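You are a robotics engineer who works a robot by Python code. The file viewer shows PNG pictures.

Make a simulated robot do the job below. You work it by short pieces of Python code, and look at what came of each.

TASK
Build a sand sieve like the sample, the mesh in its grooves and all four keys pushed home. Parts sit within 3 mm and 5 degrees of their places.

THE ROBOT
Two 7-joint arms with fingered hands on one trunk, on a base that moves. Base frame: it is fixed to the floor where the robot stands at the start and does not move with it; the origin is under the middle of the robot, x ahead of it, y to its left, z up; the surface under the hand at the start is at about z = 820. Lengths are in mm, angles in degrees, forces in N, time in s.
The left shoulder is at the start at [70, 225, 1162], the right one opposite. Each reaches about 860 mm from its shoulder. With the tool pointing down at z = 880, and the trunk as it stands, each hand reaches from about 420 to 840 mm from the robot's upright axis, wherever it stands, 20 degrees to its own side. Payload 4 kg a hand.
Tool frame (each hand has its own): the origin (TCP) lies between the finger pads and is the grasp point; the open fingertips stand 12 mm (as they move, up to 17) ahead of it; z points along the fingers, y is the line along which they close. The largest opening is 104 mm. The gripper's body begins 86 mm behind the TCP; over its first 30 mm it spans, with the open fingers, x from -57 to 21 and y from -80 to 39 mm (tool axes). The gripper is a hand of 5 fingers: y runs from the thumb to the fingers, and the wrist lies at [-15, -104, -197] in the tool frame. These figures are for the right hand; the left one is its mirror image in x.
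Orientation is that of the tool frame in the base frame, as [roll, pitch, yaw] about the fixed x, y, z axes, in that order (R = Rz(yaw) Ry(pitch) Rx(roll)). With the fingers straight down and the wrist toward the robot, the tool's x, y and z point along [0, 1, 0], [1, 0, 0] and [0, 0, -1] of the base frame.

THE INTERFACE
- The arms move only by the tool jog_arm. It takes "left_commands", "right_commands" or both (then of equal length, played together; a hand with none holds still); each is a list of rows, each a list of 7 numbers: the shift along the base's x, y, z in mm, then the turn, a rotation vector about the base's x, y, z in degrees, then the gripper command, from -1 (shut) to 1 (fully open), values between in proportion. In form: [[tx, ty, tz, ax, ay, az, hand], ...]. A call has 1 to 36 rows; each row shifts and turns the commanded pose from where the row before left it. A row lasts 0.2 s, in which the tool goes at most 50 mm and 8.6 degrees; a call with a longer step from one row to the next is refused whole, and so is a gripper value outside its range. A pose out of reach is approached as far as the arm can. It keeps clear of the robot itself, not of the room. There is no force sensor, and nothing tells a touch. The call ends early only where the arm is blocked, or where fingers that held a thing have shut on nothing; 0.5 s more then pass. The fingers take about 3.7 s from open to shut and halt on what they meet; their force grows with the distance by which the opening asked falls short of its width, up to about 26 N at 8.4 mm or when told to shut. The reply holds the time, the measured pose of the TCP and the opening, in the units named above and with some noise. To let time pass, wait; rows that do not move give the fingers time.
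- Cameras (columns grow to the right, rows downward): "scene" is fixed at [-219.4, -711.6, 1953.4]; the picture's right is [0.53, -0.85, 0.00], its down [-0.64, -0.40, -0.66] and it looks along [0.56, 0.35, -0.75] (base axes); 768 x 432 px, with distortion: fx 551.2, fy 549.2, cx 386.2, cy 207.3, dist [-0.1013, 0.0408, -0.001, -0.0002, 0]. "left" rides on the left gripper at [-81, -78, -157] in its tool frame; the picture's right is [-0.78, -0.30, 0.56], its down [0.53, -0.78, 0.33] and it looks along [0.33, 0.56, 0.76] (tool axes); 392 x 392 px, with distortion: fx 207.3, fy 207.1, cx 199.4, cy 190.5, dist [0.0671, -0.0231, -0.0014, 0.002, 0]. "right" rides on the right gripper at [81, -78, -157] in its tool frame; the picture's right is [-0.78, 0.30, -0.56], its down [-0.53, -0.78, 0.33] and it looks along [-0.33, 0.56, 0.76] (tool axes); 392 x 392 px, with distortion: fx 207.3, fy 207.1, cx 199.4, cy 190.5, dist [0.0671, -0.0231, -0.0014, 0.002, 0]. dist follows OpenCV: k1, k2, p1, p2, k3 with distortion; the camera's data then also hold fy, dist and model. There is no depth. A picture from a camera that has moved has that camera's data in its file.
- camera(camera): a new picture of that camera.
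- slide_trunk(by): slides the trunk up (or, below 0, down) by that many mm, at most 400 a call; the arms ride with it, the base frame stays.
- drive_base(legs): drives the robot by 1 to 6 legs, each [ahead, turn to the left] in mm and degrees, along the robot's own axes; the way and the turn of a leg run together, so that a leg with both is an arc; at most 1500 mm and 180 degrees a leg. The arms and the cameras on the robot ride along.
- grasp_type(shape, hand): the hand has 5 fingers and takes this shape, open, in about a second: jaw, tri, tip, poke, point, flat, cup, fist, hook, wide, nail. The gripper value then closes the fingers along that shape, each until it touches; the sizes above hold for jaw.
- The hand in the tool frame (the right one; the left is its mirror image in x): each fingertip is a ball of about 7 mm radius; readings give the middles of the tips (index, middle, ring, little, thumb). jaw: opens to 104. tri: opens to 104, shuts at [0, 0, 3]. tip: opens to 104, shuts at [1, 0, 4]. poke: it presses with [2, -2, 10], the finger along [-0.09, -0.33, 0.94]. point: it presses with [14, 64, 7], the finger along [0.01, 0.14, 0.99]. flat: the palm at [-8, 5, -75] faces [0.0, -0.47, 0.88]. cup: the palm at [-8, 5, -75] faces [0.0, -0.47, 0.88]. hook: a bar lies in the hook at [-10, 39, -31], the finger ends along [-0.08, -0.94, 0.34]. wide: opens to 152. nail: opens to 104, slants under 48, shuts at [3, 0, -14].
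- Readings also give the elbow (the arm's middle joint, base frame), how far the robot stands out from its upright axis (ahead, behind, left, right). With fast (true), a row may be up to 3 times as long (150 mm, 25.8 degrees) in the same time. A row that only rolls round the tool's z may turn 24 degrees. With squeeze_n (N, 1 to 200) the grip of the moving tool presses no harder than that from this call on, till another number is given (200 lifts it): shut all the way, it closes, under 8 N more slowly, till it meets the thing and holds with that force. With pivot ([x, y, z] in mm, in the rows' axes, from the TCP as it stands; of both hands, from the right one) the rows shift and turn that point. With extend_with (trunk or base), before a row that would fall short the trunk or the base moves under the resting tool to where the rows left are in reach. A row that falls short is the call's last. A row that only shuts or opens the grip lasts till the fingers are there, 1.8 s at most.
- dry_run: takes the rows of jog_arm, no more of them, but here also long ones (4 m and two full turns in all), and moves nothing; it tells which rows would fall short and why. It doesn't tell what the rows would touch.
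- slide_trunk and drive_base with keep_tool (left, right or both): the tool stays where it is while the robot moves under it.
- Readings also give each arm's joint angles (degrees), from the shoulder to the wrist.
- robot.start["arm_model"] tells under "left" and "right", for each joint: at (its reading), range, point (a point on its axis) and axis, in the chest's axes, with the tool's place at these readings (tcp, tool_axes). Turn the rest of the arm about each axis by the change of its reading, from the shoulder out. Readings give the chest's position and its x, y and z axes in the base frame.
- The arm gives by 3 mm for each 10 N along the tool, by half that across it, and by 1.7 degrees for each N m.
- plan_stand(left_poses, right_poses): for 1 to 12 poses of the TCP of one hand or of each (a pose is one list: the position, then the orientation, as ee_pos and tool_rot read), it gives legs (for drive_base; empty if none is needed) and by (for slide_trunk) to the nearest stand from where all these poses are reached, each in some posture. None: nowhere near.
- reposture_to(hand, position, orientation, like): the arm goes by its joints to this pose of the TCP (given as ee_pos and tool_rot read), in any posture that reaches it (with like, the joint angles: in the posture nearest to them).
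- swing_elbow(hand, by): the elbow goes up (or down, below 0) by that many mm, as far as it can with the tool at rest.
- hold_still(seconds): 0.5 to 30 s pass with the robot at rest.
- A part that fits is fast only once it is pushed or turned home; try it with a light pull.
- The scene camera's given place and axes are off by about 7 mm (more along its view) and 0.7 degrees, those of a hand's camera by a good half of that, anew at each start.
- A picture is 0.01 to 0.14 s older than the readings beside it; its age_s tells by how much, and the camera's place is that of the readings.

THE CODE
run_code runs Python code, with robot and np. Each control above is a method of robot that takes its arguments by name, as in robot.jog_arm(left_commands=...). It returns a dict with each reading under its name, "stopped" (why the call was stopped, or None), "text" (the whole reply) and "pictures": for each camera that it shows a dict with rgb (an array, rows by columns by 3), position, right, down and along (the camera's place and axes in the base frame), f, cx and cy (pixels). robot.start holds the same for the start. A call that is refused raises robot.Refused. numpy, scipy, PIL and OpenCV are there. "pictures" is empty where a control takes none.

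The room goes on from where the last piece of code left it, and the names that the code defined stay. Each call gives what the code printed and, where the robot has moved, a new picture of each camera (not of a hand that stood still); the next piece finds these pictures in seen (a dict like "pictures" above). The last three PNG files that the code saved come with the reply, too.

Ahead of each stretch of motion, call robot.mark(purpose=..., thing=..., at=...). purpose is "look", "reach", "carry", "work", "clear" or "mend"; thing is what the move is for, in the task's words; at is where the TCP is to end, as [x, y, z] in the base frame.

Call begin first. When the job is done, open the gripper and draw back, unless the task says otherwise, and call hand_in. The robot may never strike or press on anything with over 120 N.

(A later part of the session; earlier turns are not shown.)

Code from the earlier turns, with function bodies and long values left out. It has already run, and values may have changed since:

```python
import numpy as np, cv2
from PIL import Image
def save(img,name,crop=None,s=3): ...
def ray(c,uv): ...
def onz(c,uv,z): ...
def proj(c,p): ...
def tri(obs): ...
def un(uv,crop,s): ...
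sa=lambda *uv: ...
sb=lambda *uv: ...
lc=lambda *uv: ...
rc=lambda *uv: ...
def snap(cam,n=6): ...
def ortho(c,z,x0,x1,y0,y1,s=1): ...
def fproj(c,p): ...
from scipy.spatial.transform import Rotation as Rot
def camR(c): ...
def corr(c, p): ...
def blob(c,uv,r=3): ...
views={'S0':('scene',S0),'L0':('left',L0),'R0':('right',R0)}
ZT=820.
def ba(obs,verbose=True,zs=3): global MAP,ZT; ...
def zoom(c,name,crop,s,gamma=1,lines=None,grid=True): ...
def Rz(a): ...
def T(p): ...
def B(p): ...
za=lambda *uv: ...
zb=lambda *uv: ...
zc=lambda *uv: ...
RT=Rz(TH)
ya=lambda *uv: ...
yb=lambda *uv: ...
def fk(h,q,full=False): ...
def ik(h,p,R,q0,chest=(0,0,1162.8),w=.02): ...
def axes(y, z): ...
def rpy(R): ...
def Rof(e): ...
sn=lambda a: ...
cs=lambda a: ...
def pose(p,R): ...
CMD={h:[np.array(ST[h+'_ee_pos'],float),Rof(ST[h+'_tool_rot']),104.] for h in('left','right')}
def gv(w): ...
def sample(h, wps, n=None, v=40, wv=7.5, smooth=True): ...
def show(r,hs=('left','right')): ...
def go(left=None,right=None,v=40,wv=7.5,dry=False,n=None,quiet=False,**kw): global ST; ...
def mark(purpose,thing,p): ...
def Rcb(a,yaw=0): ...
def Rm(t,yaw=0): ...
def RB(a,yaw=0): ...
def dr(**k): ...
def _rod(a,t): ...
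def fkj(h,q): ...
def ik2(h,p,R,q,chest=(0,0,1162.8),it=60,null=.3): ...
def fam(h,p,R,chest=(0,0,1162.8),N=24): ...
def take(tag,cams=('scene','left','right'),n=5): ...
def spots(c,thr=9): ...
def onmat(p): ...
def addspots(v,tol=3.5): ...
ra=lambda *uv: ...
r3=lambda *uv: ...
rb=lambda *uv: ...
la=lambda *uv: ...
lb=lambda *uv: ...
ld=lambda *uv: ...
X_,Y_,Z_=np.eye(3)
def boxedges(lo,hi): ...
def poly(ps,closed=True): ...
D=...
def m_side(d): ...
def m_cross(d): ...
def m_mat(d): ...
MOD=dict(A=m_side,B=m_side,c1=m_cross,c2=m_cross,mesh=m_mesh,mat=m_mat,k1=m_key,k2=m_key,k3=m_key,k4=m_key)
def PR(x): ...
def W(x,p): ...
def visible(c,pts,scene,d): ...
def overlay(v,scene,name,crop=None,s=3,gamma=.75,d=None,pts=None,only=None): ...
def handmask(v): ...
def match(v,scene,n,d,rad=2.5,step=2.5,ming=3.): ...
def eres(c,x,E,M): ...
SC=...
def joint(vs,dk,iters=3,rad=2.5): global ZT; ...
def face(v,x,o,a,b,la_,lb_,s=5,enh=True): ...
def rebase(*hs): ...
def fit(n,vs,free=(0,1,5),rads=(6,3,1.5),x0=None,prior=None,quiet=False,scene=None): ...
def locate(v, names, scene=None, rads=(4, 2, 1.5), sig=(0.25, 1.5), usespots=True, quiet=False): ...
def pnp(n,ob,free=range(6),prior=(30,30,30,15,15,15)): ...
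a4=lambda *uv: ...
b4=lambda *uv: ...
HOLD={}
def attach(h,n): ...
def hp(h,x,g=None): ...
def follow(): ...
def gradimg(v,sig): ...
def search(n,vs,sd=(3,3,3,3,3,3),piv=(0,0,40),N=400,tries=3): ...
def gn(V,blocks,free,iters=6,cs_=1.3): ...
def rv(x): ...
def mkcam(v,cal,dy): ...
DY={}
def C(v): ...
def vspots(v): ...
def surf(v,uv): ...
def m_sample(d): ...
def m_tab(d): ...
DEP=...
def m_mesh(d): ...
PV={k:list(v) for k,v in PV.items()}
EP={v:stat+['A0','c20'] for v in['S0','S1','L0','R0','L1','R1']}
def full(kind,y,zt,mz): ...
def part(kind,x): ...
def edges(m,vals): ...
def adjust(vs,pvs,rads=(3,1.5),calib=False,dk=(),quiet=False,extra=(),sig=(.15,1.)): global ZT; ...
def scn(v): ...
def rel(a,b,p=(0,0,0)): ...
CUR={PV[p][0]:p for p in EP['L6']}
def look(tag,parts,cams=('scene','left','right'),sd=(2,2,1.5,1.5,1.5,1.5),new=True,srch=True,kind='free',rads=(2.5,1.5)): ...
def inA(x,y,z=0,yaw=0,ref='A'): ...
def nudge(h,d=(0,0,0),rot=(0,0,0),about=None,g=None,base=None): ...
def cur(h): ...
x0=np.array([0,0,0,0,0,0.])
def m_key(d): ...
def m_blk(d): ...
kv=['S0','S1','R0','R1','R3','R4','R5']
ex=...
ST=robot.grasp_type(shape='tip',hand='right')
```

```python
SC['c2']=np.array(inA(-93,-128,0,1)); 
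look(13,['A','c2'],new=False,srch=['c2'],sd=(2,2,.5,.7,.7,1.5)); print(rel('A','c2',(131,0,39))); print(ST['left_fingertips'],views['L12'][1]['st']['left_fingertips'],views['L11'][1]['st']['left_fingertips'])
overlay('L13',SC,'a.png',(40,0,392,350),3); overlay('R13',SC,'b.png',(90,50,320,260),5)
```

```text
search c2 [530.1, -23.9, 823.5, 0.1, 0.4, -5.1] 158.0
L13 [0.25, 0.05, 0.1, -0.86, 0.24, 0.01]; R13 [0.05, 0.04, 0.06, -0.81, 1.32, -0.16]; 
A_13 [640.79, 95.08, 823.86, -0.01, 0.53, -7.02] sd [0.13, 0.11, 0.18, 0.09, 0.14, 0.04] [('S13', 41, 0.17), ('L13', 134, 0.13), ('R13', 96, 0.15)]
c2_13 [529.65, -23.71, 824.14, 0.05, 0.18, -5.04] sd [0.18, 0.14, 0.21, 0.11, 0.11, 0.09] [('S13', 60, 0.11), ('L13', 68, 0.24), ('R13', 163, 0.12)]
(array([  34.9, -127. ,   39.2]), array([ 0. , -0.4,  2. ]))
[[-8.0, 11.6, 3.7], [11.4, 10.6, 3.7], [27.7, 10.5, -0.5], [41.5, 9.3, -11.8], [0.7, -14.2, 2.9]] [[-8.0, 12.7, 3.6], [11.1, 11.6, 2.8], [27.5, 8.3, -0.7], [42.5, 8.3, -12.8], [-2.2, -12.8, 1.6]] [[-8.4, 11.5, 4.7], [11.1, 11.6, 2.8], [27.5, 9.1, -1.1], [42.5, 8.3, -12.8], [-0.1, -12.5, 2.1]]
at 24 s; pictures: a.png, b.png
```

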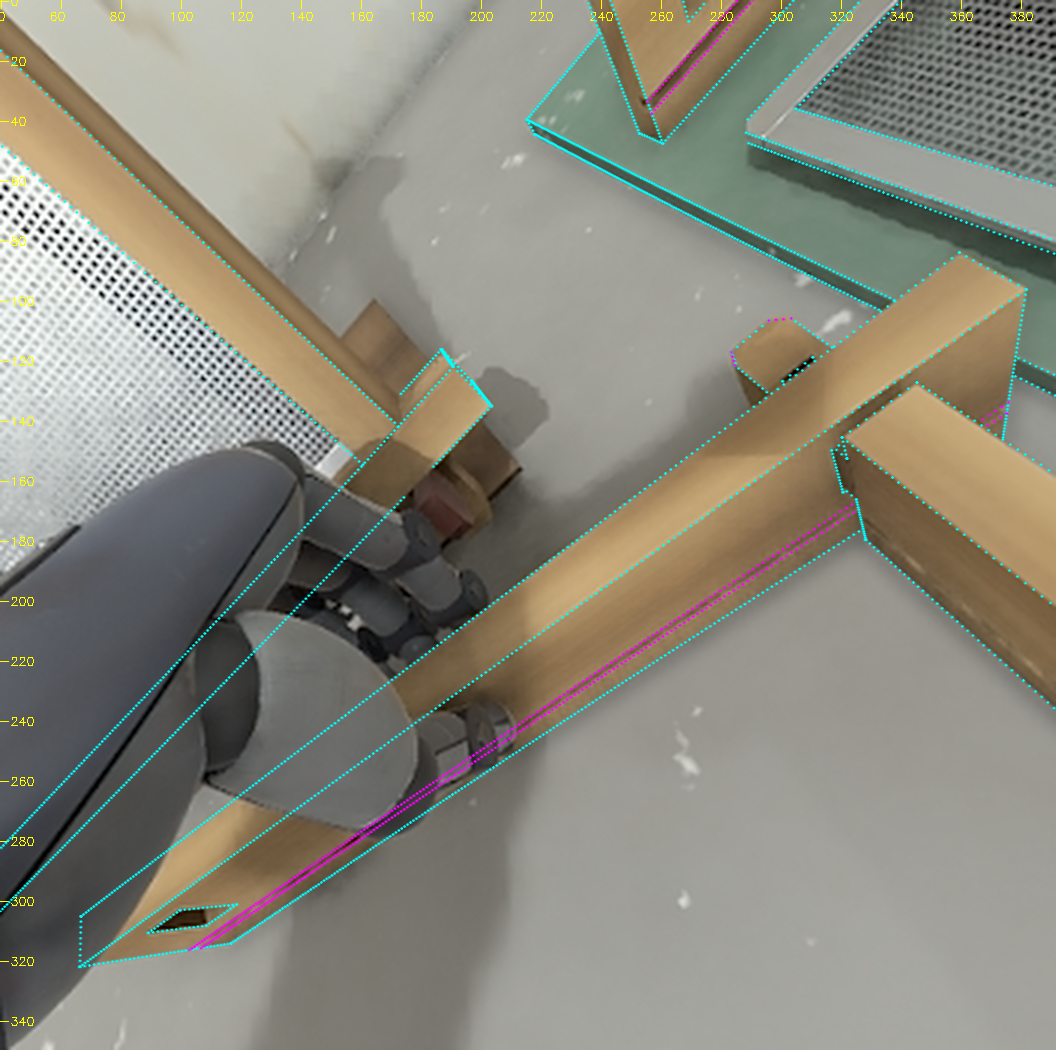

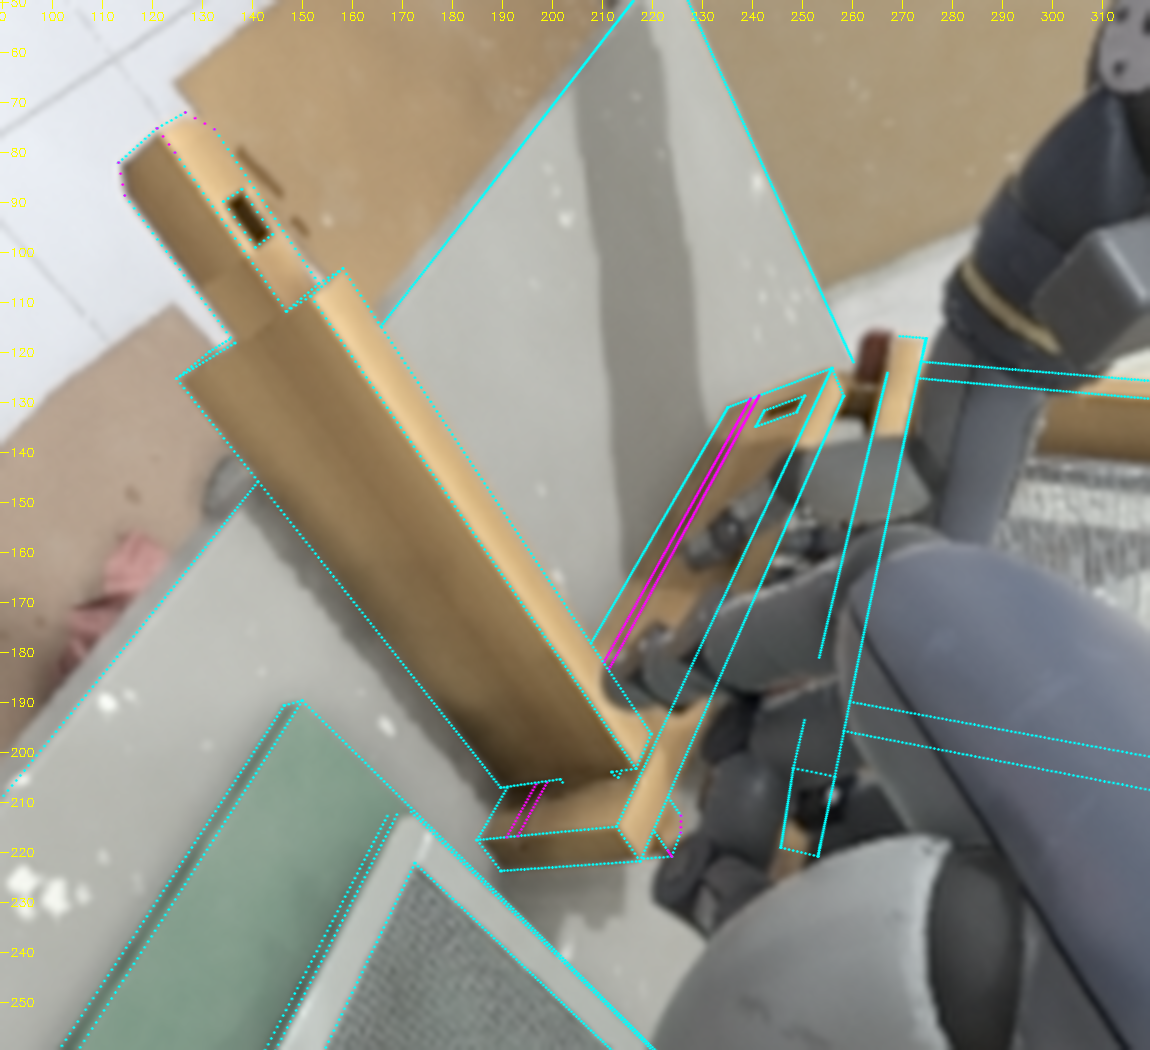

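```python
J=np.array([625.2,-32,863])
w1=nudge('left',(-5,.5,0),(0,0,2),J); w2=nudge('left',(-1.5,0,0),(0,0,4),J-[5,0,0],base=w1)
def keygrip(n,lean,flip=False,up=0,g=24):
    x=SC[n]; c=x[:3]+PR(x)@[8,0,17]; R=Rcb(lean,x[5]+(180 if flip else 0)); return (c-RT.T@R@[1,0,4]+[0,0,up],R,g)
wk=keygrip('k1',10,up=30)
mark('reach','first key',keygrip('k1',10)[0])
go(left=[w1,w2],right=[([555,-330,945],Rcb(12),40),wk],n=14)
print(ST['right_fingertips'])
SC['c2']=np.array([527,-27,ZT,0,0,-3.])
look(14,['A','c2'],sd=(2,2,.5,.7,.7,2)); print(rel('A','c2',(131,0,39)))
overlay('L14',SC,'a.png',(240,60,392,230),5); overlay('R14',SC,'b.png',(90,130,300,340),5)
```

```text
left T [622.   88.2 862.5] err [-1.6 -3.  -1.3] rot [-0.2 -0.2 -0.3] w 10.3 q [80, 12, -94, 78, -129, 60, -120]
right T [ 568.5 -390.1  918.6] err [ 0.2 -0.7 -1.1] rot [ 0.4 -0.1 -0.1] w 25.4 q [22, 58, 8, 78, 90, -100, -84]
t 26.8 chest [0.6, -0.4, 1163.1] stopped None
[[1.7, 12.6, 2.3], [-9.5, -3.9, -48.0], [-24.8, -7.1, -56.0], [-36.2, -7.9, -62.9], [1.1, -17.5, 2.3]]
search A [621.3, 97.0, 823.2, -0.1, 0.3, -0.7] 112.6
search c2 [521.6, -24.7, 823.1, 0.2, -0.2, -3.8] 133.4
L14 [0.12, -0.04, -0.07, 0.31, 0.33, -0.03]; R14 [0.11, -0.02, 0.04, -1.36, 1.61, -0.63]; 
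A_14 [621.47, 96.95, 823.57, -0.07, -0.01, -0.71] sd [0.2, 0.14, 0.28, 0.12, 0.13, 0.05] [('S14', 63, 0.13), ('L14', 139, 0.12), ('R14', 58, 0.15)]
c2_14 [520.85, -24.89, 823.83, 0.0, -0.0, -3.64] sd [0.19, 0.16, 0.18, 0.13, 0.1, 0.09] [('S14', 74, 0.15), ('L14', 66, 0.17), ('R14', 127, 0.11)]
(array([  31.7, -129.8,   39.1]), array([ 0.1,  0. , -2.9]))
at 27 s; pictures: scene, right, left, a.png, b.png
```

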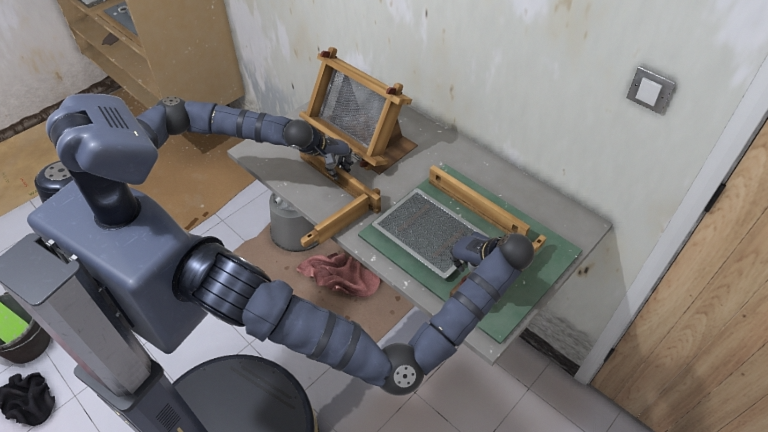

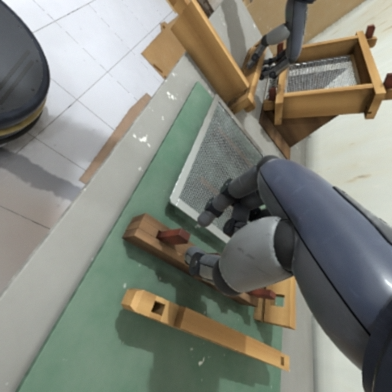

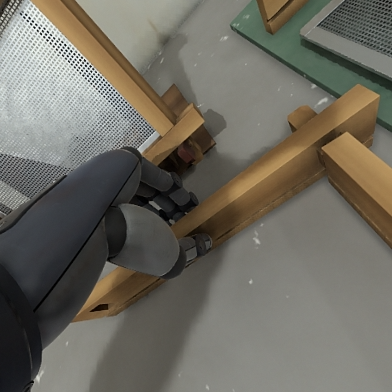

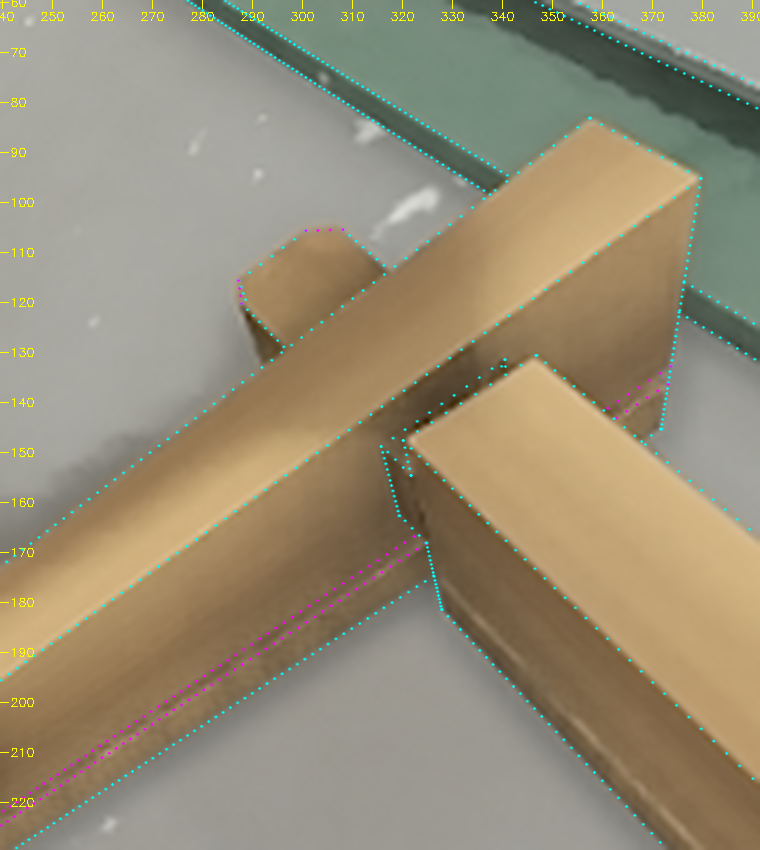

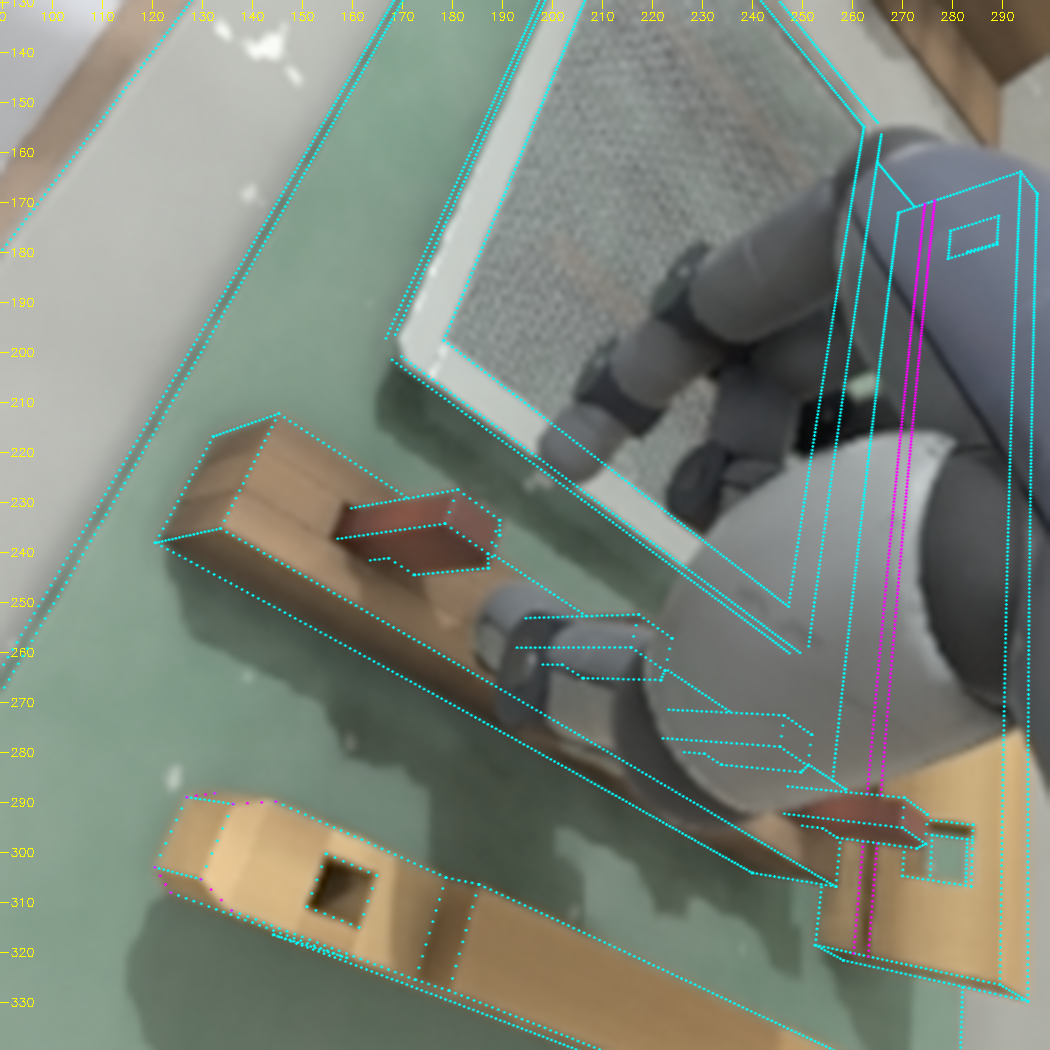

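```python
def true(h,v):
    c=views[v][1]; dy=DY[v]; return T(c['st'][h+'_ee_pos'])+dy[3:], rv(B(dy[:3]))@Rof(c['st'][h+'_tool_rot'])
def sync(h,v,gain=1.):
    p,R=true(h,v); CMD[h][0]=CMD[h][0]+gain*(B(p)-CMD[h][0]); CMD[h][1]=Rot.from_rotvec(gain*Rot.from_matrix(R@CMD[h][1].T).as_rotvec()).as_matrix()@CMD[h][1]
sync('right','R14'); HOLD.pop('left')
go(left=[(None,None,30),(None,None,30),(None,None,30),(None,None,30)],right=[keygrip('k1',10)],n=4)
look(15,['A','c2'],sd=(2,2,.5,.7,.7,2)); print(rel('A','c2',(131,0,39))); print(true('right','R15')[0],keygrip('k1',10)[0],ST['right_fingertips'])
overlay('R15',SC,'b.png',(140,180,260,300),7)
```

```text
left T [621.9  87.8 862. ] err [-1.7 -3.4 -1.8] rot [-0.2 -0.2 -0.2] w 31.6 q [80, 12, -94, 78, -129, 60, -120]
right T [ 571.6 -391.7  890.5] err [ 3.3 -2.3  0.8] rot [-0.5 -0.1 -0. ] w 23.4 q [20, 57, 7, 77, 88, -98, -87]
t 28.1 chest [0.5, -0.5, 1163.1] stopped None
search A [619.7, 95.8, 824.8, -0.1, 0.3, -0.3] 107.4
search c2 [520.6, -26.4, 824.4, 0.4, -0.0, -3.4] 126.1
L15 [0.06, -0.02, -0.09, -0.44, 1.17, -0.95]; R15 [0.03, 0.05, 0.03, -1.3, 2.07, -1.23]; 
A_15 [621.32, 96.89, 823.6, -0.01, 0.02, -0.65] sd [0.19, 0.13, 0.26, 0.11, 0.14, 0.05] [('S15', 60, 0.13), ('L15', 129, 0.11), ('R15', 67, 0.2)]
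c2_15 [520.68, -25.14, 823.88, 0.05, 0.05, -3.5] sd [0.19, 0.16, 0.17, 0.13, 0.11, 0.09] [('S15', 75, 0.15), ('L15', 66, 0.19), ('R15', 107, 0.12)]
(array([  31.6, -129.7,   39.2]), array([ 0.1,  0. , -2.8]))
[ 570.3 -389.6  889.3] [ 568.3 -389.4  889.7] [[0.3, 18.9, 3.7], [-9.6, -3.7, -47.1], [-25.1, -7.2, -55.9], [-36.8, -8.1, -61.8], [-0.5, -19.7, 3.0]]
at 28 s; pictures: scene, right, left, b.png
```

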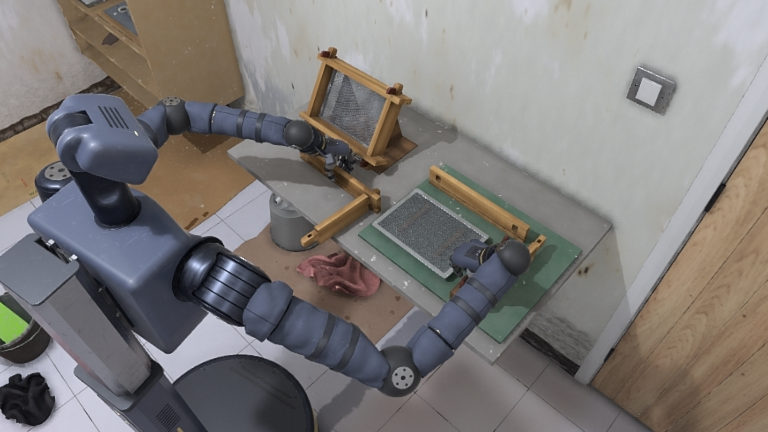

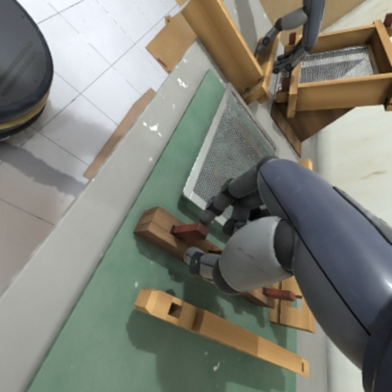

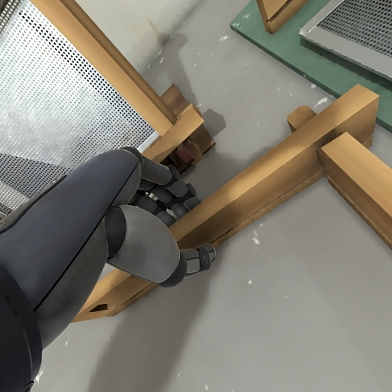

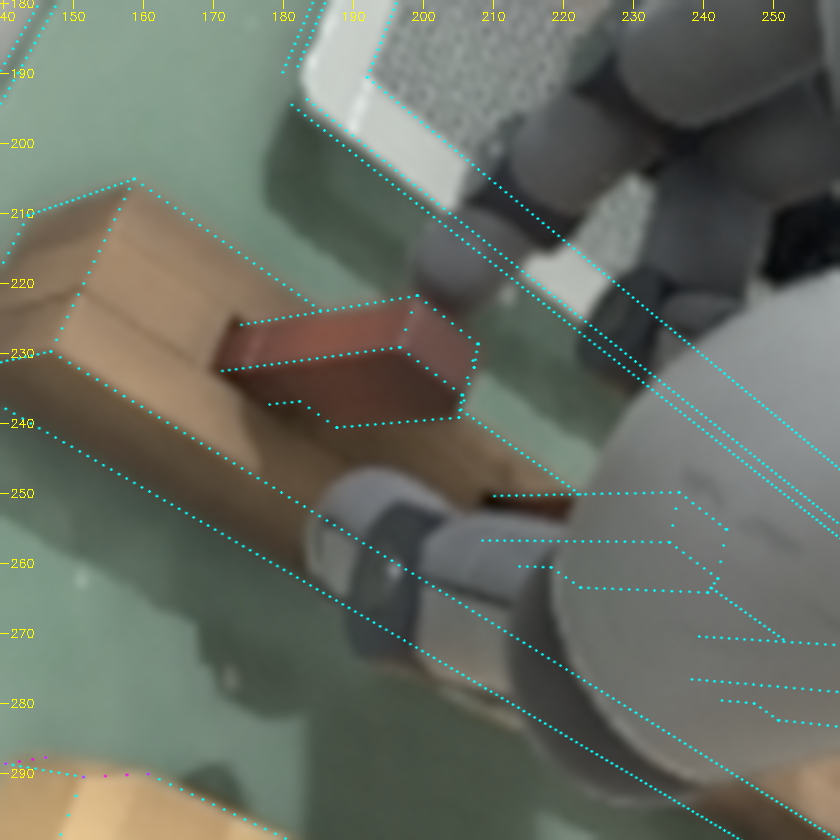

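```python
p,R=true('right','R15'); print(fproj(C('R15'),B(p)+np.array(ST['right_fingertips'])[[0,4]]@R.T))
go(right=[nudge('right',(-2.5,0,0),g=18)],n=1,quiet=True)
go(right=[(None,None,0)],n=1); print(ST['right_fingertips'])
look(16,['k1'],cams=('scene','right'),srch=False); print(true('right','R16')[0])
overlay('R16',SC,'b.png',(140,180,260,300),7)
```

```text
[[201.8 215.6]
 [190.6 253.2]]
left T [621.7  88.1 862.2] err [-2.  -3.1 -1.6] rot [-0.2 -0.2 -0.2] w 32.1 q [80, 12, -94, 78, -129, 60, -120]
right T [ 567.8 -390.6  891.4] err [ 2.  -1.2  1.7] rot [-0.4  0.2 -0. ] w 10.4 q [19, 57, 8, 78, 89, -98, -86]
t 29.7 chest [0.2, -0.1, 1163.1] stopped None
[[1.9, 7.9, 2.6], [-8.8, -2.8, -53.8], [-25.0, -6.9, -61.7], [-36.3, -6.8, -68.1], [-1.6, -8.7, 1.0]]
R16 [0.07, -0.06, -0.0, -0.77, 1.5, 0.3]; 
k1_16 [558.01, -391.18, 870.51, 1.62, 3.73, 6.18] sd [3.67, 2.58, 6.74, 2.67, 5.73, 5.05] [('R16', 17, 0.12)]
[ 567.  -389.1  891.7]
at 30 s; pictures: scene, right, b.png
```

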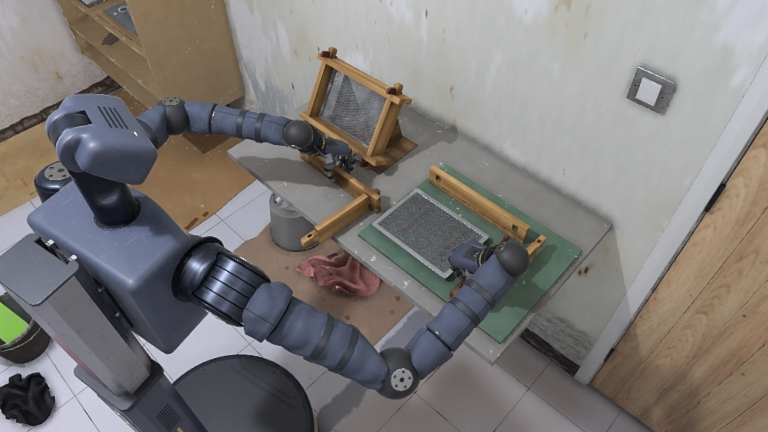

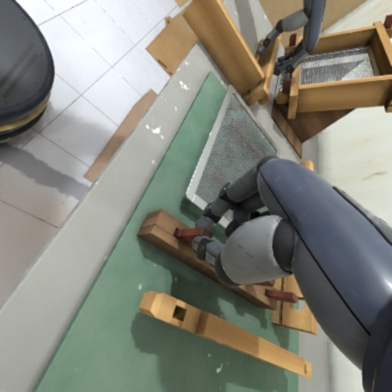

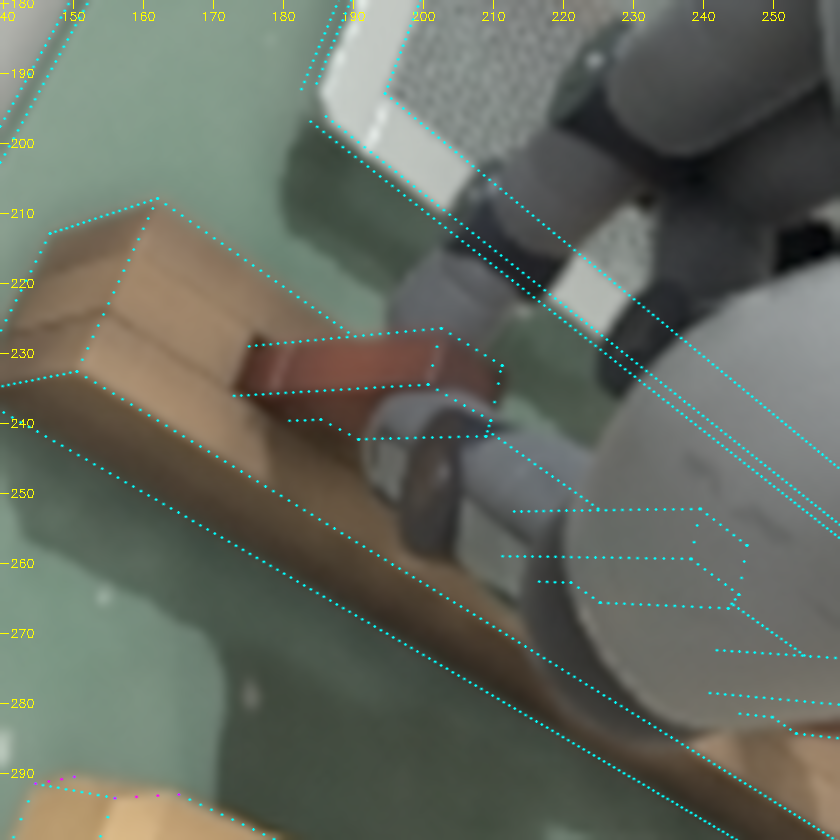

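```python
SC['k1']=PV['k1'][2].copy(); attach('right','k1')
WR=[hp('right',SC['k1']+[.5,0,20,0,0,0]),hp('right',SC['k1']+[1,0,45,0,0,0])]
W2=[hp('right',[575,-340,935,0,1,-1]),hp('right',[636,-90,935,0,0,-2]),hp('right',[632,-32,924,0,0,-2])]
mark('carry','first key',W2[-1][0])
go(right=WR,v=15,quiet=True); go(right=W2,v=36)
take(17); follow(); print(ST['right_fingertips'])
look(17,['A','c2'],new=False,srch=False)
overlay('R17',SC,'a.png',(130,170,260,300),7); overlay('L17',SC,'b.png',(250,0,392,170),6)
```

```text
left T [621.9  87.8 862. ] err [-1.7 -3.4 -1.8] rot [-0.2 -0.2 -0.2] w 32.1 q [80, 12, -94, 78, -129, 60, -120]
right T [639.9 -32.4 947.5] err [ 2.2 -0.1  2.5] rot [-0.3 -0.2 -0.2] w 0.0 q [52, 26, -26, 84, 65, -90, -49]
t 34.0 chest [0.5, -0.3, 1163.1] stopped stopped in row 11 (right hand): the held thing left the tool; the commanded pose is now the measured one
time_s: 34.0
left_ee_pos: [626.5, -44.5, 862.0]
left_tool_rot: [-179.5, 0.4, 72.9]
left_width: 32.1
left_shape: jaw
left_fingertips: [[-4.9, 22.6, 2.9], [10.8, 21.7, 4.3], [27.3, 22.5, 0.1], [43.3, 23.7, -13.0], [-0.7, -22.4, 3.1]]
left_joint angles: [80.4, 12.1, -94.2, 77.5, -128.9, 59.9, -120.1]
left_elbow: [391.2, 276.2, 1107.6]
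right_ee_pos: [618.9, -165.8, 947.5]
right_tool_rot: [-179.7, 11.9, 165.8]
right_width: 0.0
right_shape: tip
right_fingertips: [[2.2, 1.6, 4.4], [-8.9, -3.4, -48.1], [-25.8, -6.6, -56.2], [-35.9, -7.2, -61.3], [12.2, 3.2, -0.1]]
right_joint angles: [51.9, 25.7, -26.1, 84.5, 65.2, -89.6, -49.1]
right_elbow: [320.0, -358.7, 992.4]
right joints allow a turn about the tool's z of: [150.0, -130.0]
trunk travel left (down, up): [-658.0, 282.0]
robot x, y, heading: [-1.7, -1.5, -0.1]
stands out: [690.0, 270.0, 341.0, 436.0]
chest position: [0.5, -0.3, 1163.1]
chest axes: [[1.0, 0.0, -0.0002], [0.0, 1.0, 0.0001], [0.0002, -0.0001, 1.0]]
stopped in row 11 (right hand): the held thing left the tool; the commanded pose is now the measured one
[[2.2, 1.6, 4.4], [-8.9, -3.4, -48.1], [-25.8, -6.6, -56.2], [-35.9, -7.2, -61.3], [12.2, 3.2, -0.1]]
L17 [0.1, -0.01, -0.1, -0.73, 1.46, -0.61]; R17 [-0.0, 0.12, 0.09, -0.14, 1.55, -0.49]; 
A_17 [621.17, 96.95, 823.79, 0.1, 0.09, -0.63] sd [0.16, 0.11, 0.28, 0.1, 0.12, 0.04] [('S17', 43, 0.12), ('L17', 131, 0.11), ('R17', 91, 0.09)]
c2_17 [520.6, -24.83, 823.99, 0.2, 0.08, -3.57] sd [0.21, 0.15, 0.29, 0.11, 0.16, 0.08] [('S17', 71, 0.13), ('L17', 67, 0.21), ('R17', 98, 0.25)]
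at 34 s; pictures: scene, right, a.png, b.png
```

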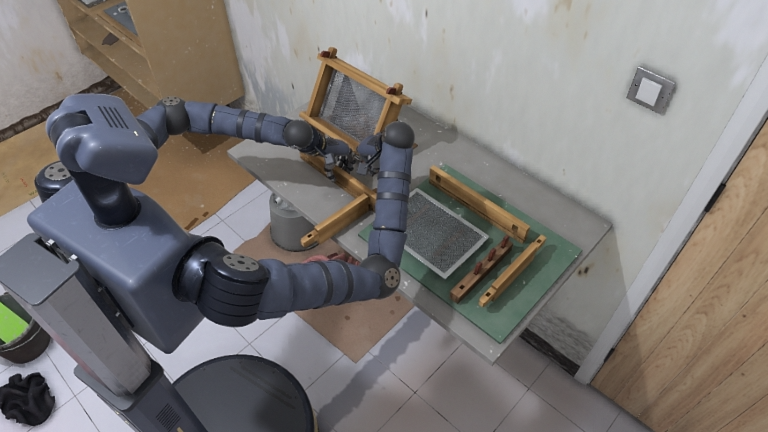

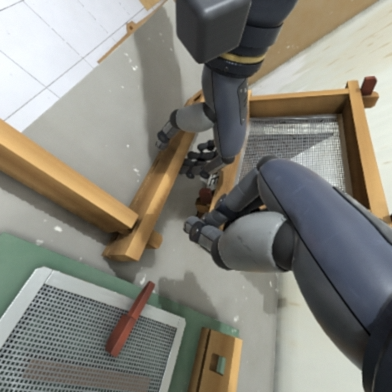

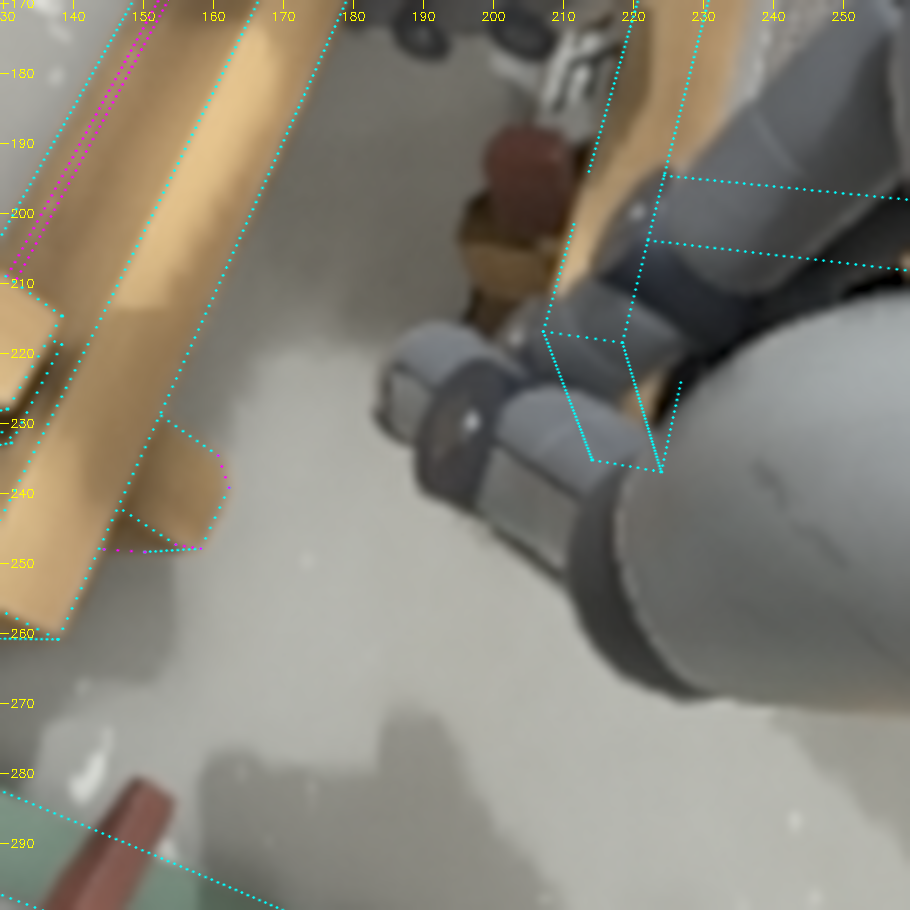

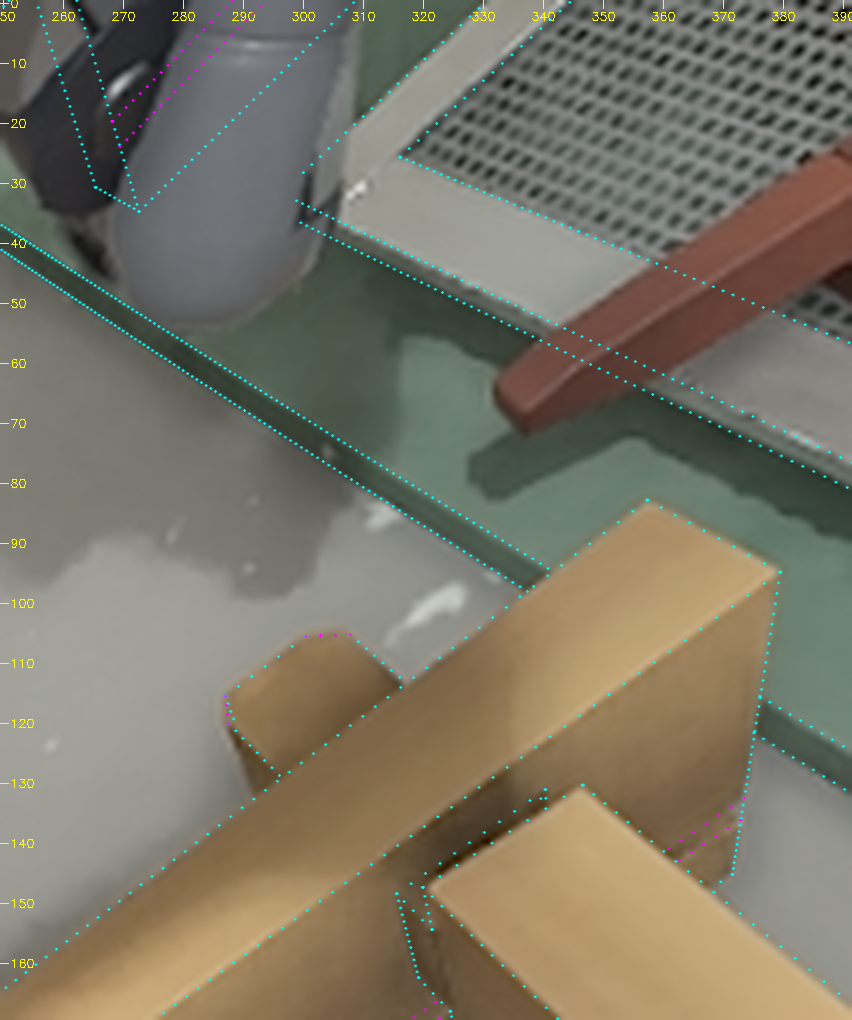

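```python
HOLD.pop('right'); rebase('right','left')
ST=robot.hold_still(seconds=0.5); show(ST)
take(18); look(18,['A','c2'],new=False,srch=False)
zoom(C('R18'),'a.png',(80,265,190,375),10,.7); zoom(C('L18'),'b.png',(290,0,392,100),10,.7); zoom(C('S18'),'c.png',(360,170,500,290),8,.8)
```

```text
left T [621.9  88.  862. ] err [-0.   0.2  0. ] rot [0. 0. 0.] w 32.1 q [80, 12, -94, 78, -129, 60, -120]
right T [639.8 -32.6 947.6] err [-0.1 -0.2  0.1] rot [0. 0. 0.] w 0.0 q [52, 26, -26, 84, 65, -90, -49]
t 34.8 chest [0.5, -0.3, 1163.1] stopped None
L18 [0.12, -0.01, -0.12, -0.78, 1.42, -0.57]; R18 [-0.01, 0.13, 0.09, -0.21, 1.4, -0.38]; 
A_18 [621.11, 96.93, 823.77, 0.13, 0.12, -0.63] sd [0.16, 0.11, 0.28, 0.1, 0.12, 0.04] [('S18', 47, 0.11), ('L18', 130, 0.12), ('R18', 92, 0.11)]
c2_18 [520.55, -24.78, 823.92, 0.19, 0.05, -3.6] sd [0.22, 0.14, 0.29, 0.11, 0.16, 0.08] [('S18', 72, 0.12), ('L18', 66, 0.2), ('R18', 96, 0.25)]
at 35 s; pictures: scene, a.png, b.png, c.png
```

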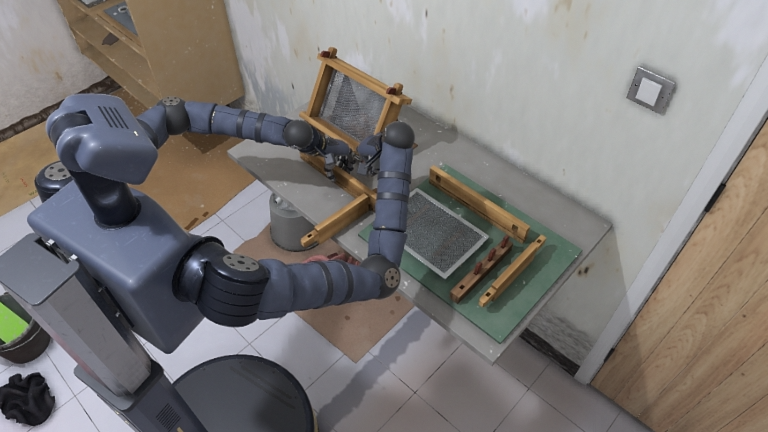

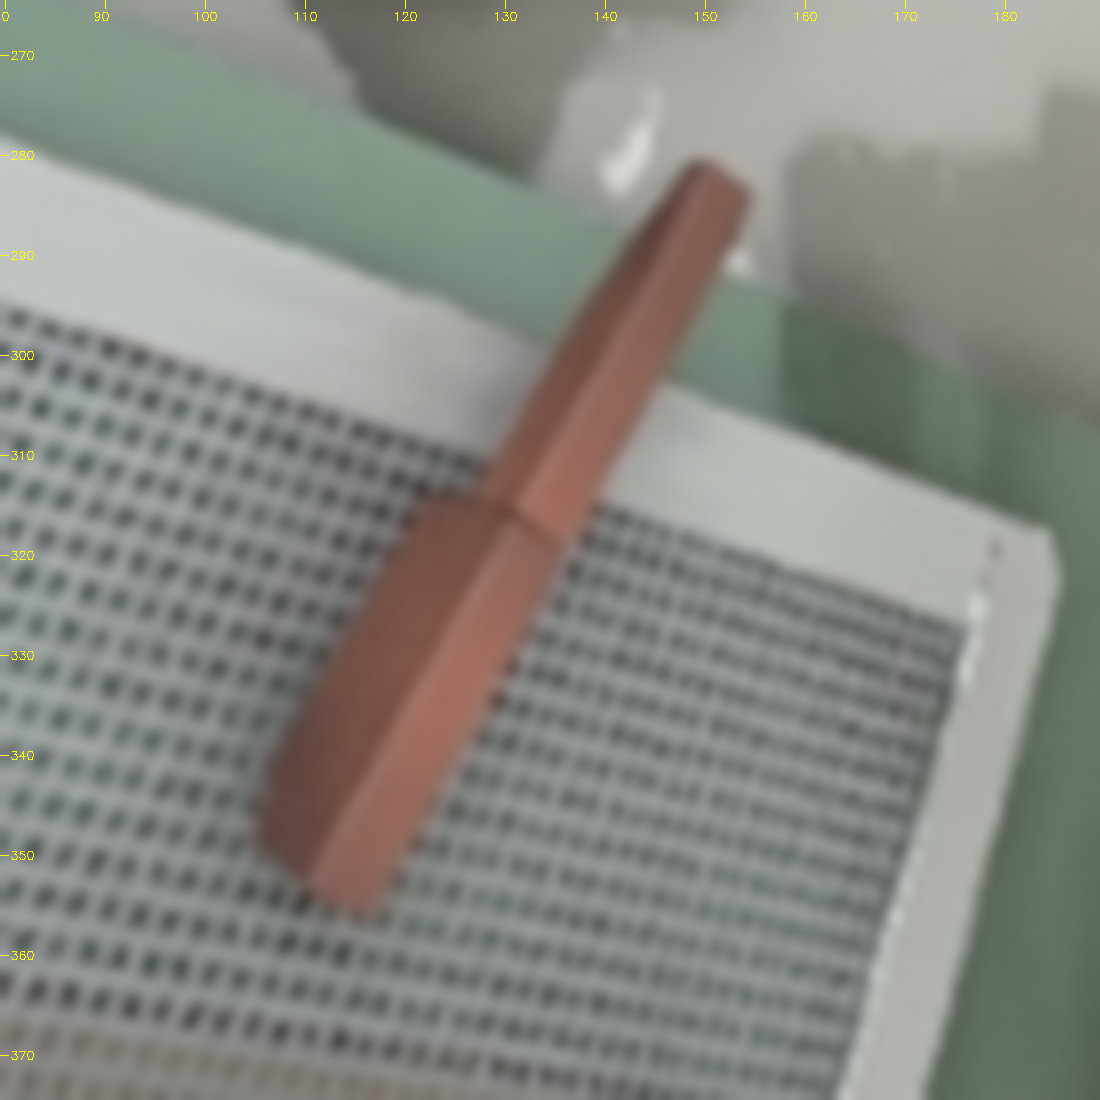

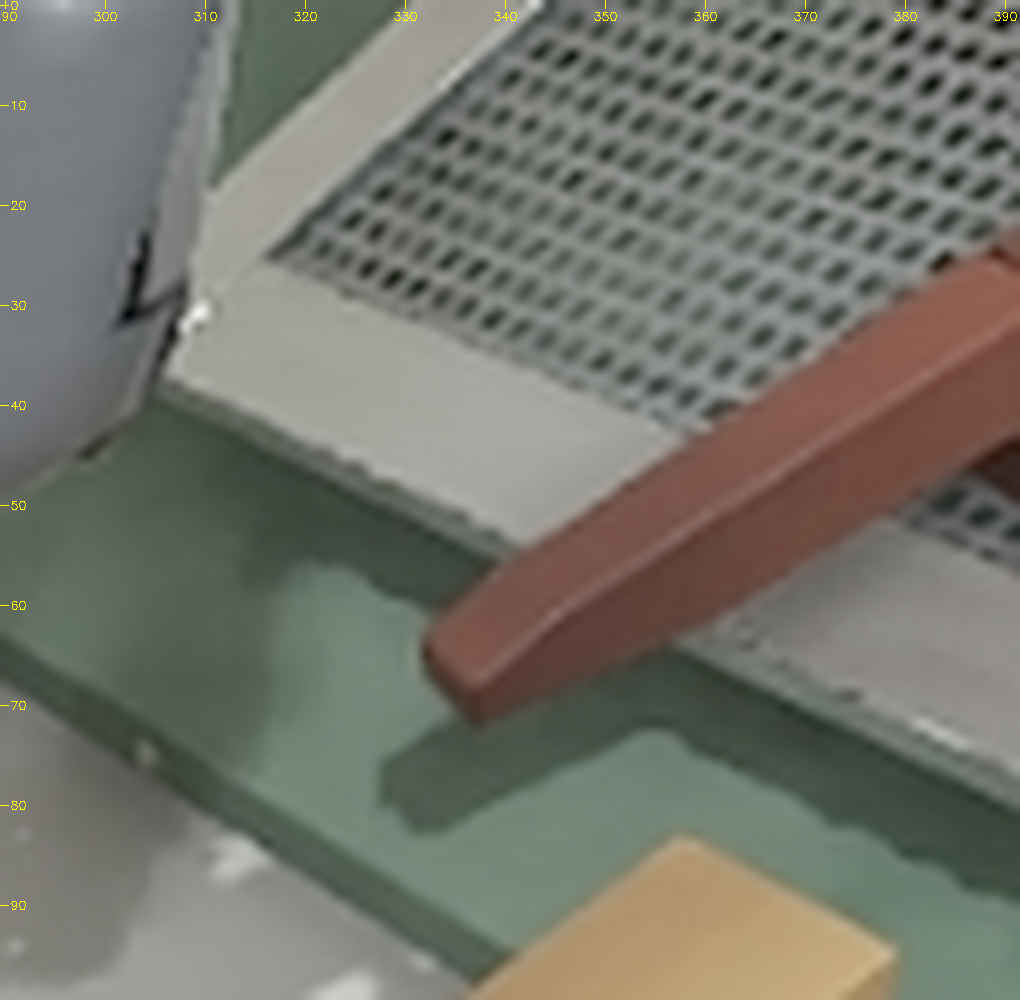

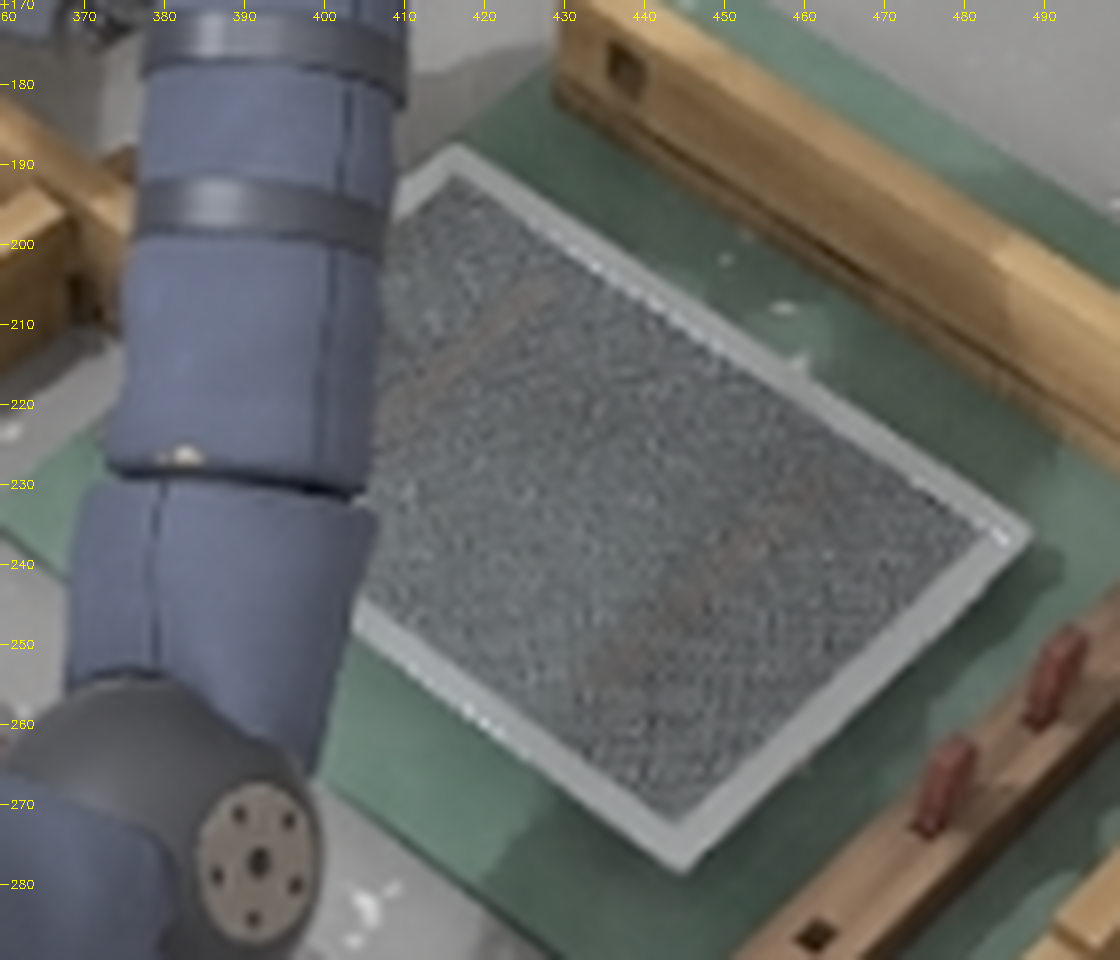

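```python
CUR.pop('k1'); SC.pop('k1')
mark('mend','right cross bar',[481,-23.5,862])
go(right=[([560,-28,940],Rcb(16,-2),36),([481,-23.5,905],Rcb(20,-2),34),([481,-23.5,862],Rcb(20,-2),32)],v=24)
look(19,['A','c2'],srch=False); print(rel('A','c2',(131,0,39)),true('right','R19')[0],ST['right_fingertips'])
```

```text
left T [621.8  88.1 862. ] err [-0.1  0.3  0. ] rot [0. 0. 0.] w 32.1 q [80, 12, -94, 78, -129, 60, -120]
right T [481.8 -22.2 858.9] err [ 0.8  1.3 -3.1] rot [-0.1  0.1  0.2] w 26.4 q [22, 34, -28, 123, 50, -78, -35]
t 37.1 chest [0.5, -0.2, 1163.2] stopped None
L19 [0.13, 0.01, -0.1, -0.6, 1.18, -0.63]; R19 [-0.1, 0.02, 0.02, -1.56, 1.36, -0.74]; 
A_19 [621.18, 97.08, 824.11, 0.09, 0.03, -0.67] sd [0.18, 0.13, 0.18, 0.07, 0.14, 0.05] [('S19', 46, 0.17), ('L19', 131, 0.12), ('R19', 53, 0.13)]
c2_19 [520.71, -24.95, 823.98, 0.12, -0.01, -3.53] sd [0.23, 0.15, 0.24, 0.11, 0.09, 0.07] [('S19', 19, 0.12), ('L19', 65, 0.22), ('R19', 157, 0.13)]
(array([  31.8, -129.8,   39.1]), array([ 0. , -0. , -2.9])) [480.2 -20.9 858.2] [[-1.3, 23.7, 5.3], [-7.9, -2.6, -46.9], [-24.6, -6.6, -55.0], [-37.1, -7.5, -62.3], [1.7, -23.7, 3.3]]
at 37 s; pictures: scene, right
```

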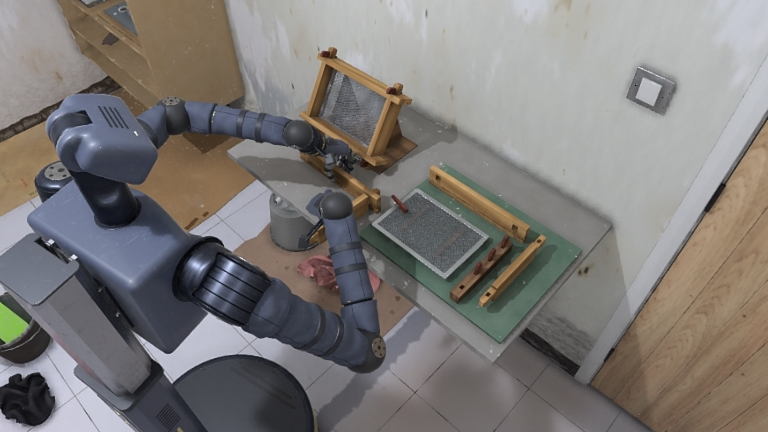

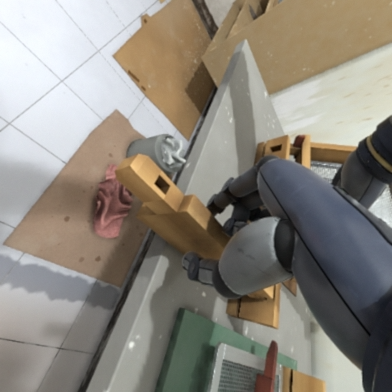

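```python
go(right=[nudge('right',(0,-2,0),g=24)],n=1,quiet=True,squeeze_n=7)
go(right=[(None,None,0)],n=1,squeeze_n=7); print(ST['right_fingertips'])
w1=nudge('right',(1,-6.5,0),(0,0,1.5)); w2=nudge('right',(8,0,0),base=w1)
go(right=[w1,w2],n=6); print(ST['right_fingertips'])
SC['c2']=np.array([529,-30,ZT,0,0,-.6])
look(20,['A','c2'],sd=(2,2,.5,.7,.7,1.5)); print(rel('A','c2',(131,0,39)))
zoom(C('L20'),'a.png',(240,60,392,230),5,.75)
```

```text
left T [622.  88. 862.] err [0.1 0.2 0. ] rot [0. 0. 0.] w 32.1 q [80, 12, -94, 78, -129, 60, -120]
right T [483.1 -24.2 859.9] err [ 2.1  1.3 -2.1] rot [ 0.1 -0.  -0.1] w 6.1 q [22, 34, -28, 124, 50, -78, -36]
t 39.1 chest [0.6, -0.3, 1163.2] stopped None
[[0.3, 7.3, 5.0], [-7.3, -2.8, -53.2], [-25.0, -7.2, -59.9], [-36.5, -6.4, -66.9], [-0.4, -19.3, 2.7]]
left T [623.2  88.  862.8] err [1.3 0.2 0.8] rot [0. 0. 0.] w 32.1 q [80, 12, -94, 78, -129, 60, -120]
right T [493.  -31.6 862.2] err [3.  0.4 0.2] rot [ 0.1 -0.   0. ] w 6.0 q [22, 36, -27, 122, 54, -77, -39]
t 40.8 chest [0.6, -0.3, 1163.2] stopped None
[[1.7, 5.8, 4.7], [-7.8, -2.2, -58.6], [-25.1, -5.2, -64.4], [-36.6, -5.2, -70.2], [0.4, -19.9, 3.1]]
search A [622.7, 93.9, 824.1, 0.0, 0.3, 1.3] 134.8
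search c2 [529.2, -32.8, 824.5, 1.1, 0.5, -1.7] 77.3
L20 [0.15, -0.05, -0.05, -0.85, 1.14, -0.62]; R20 [0.1, -0.02, 0.08, 0.45, 2.01, 0.96]; 
A_20 [623.49, 95.08, 824.08, 0.14, 0.11, 0.96] sd [0.19, 0.11, 0.18, 0.07, 0.15, 0.04] [('S20', 52, 0.19), ('L20', 133, 0.12), ('R20', 63, 0.11)]
c2_20 [528.02, -32.5, 825.16, 0.37, 0.7, -1.15] sd [0.29, 0.18, 0.31, 0.18, 0.13, 0.12] [('S20', 14, 0.23), ('L20', 44, 0.42), ('R20', 68, 0.41)]
(array([  33.7, -131. ,   38.9]), array([ 0.2,  0.6, -2.1]))
at 41 s; pictures: scene, right, a.png
```

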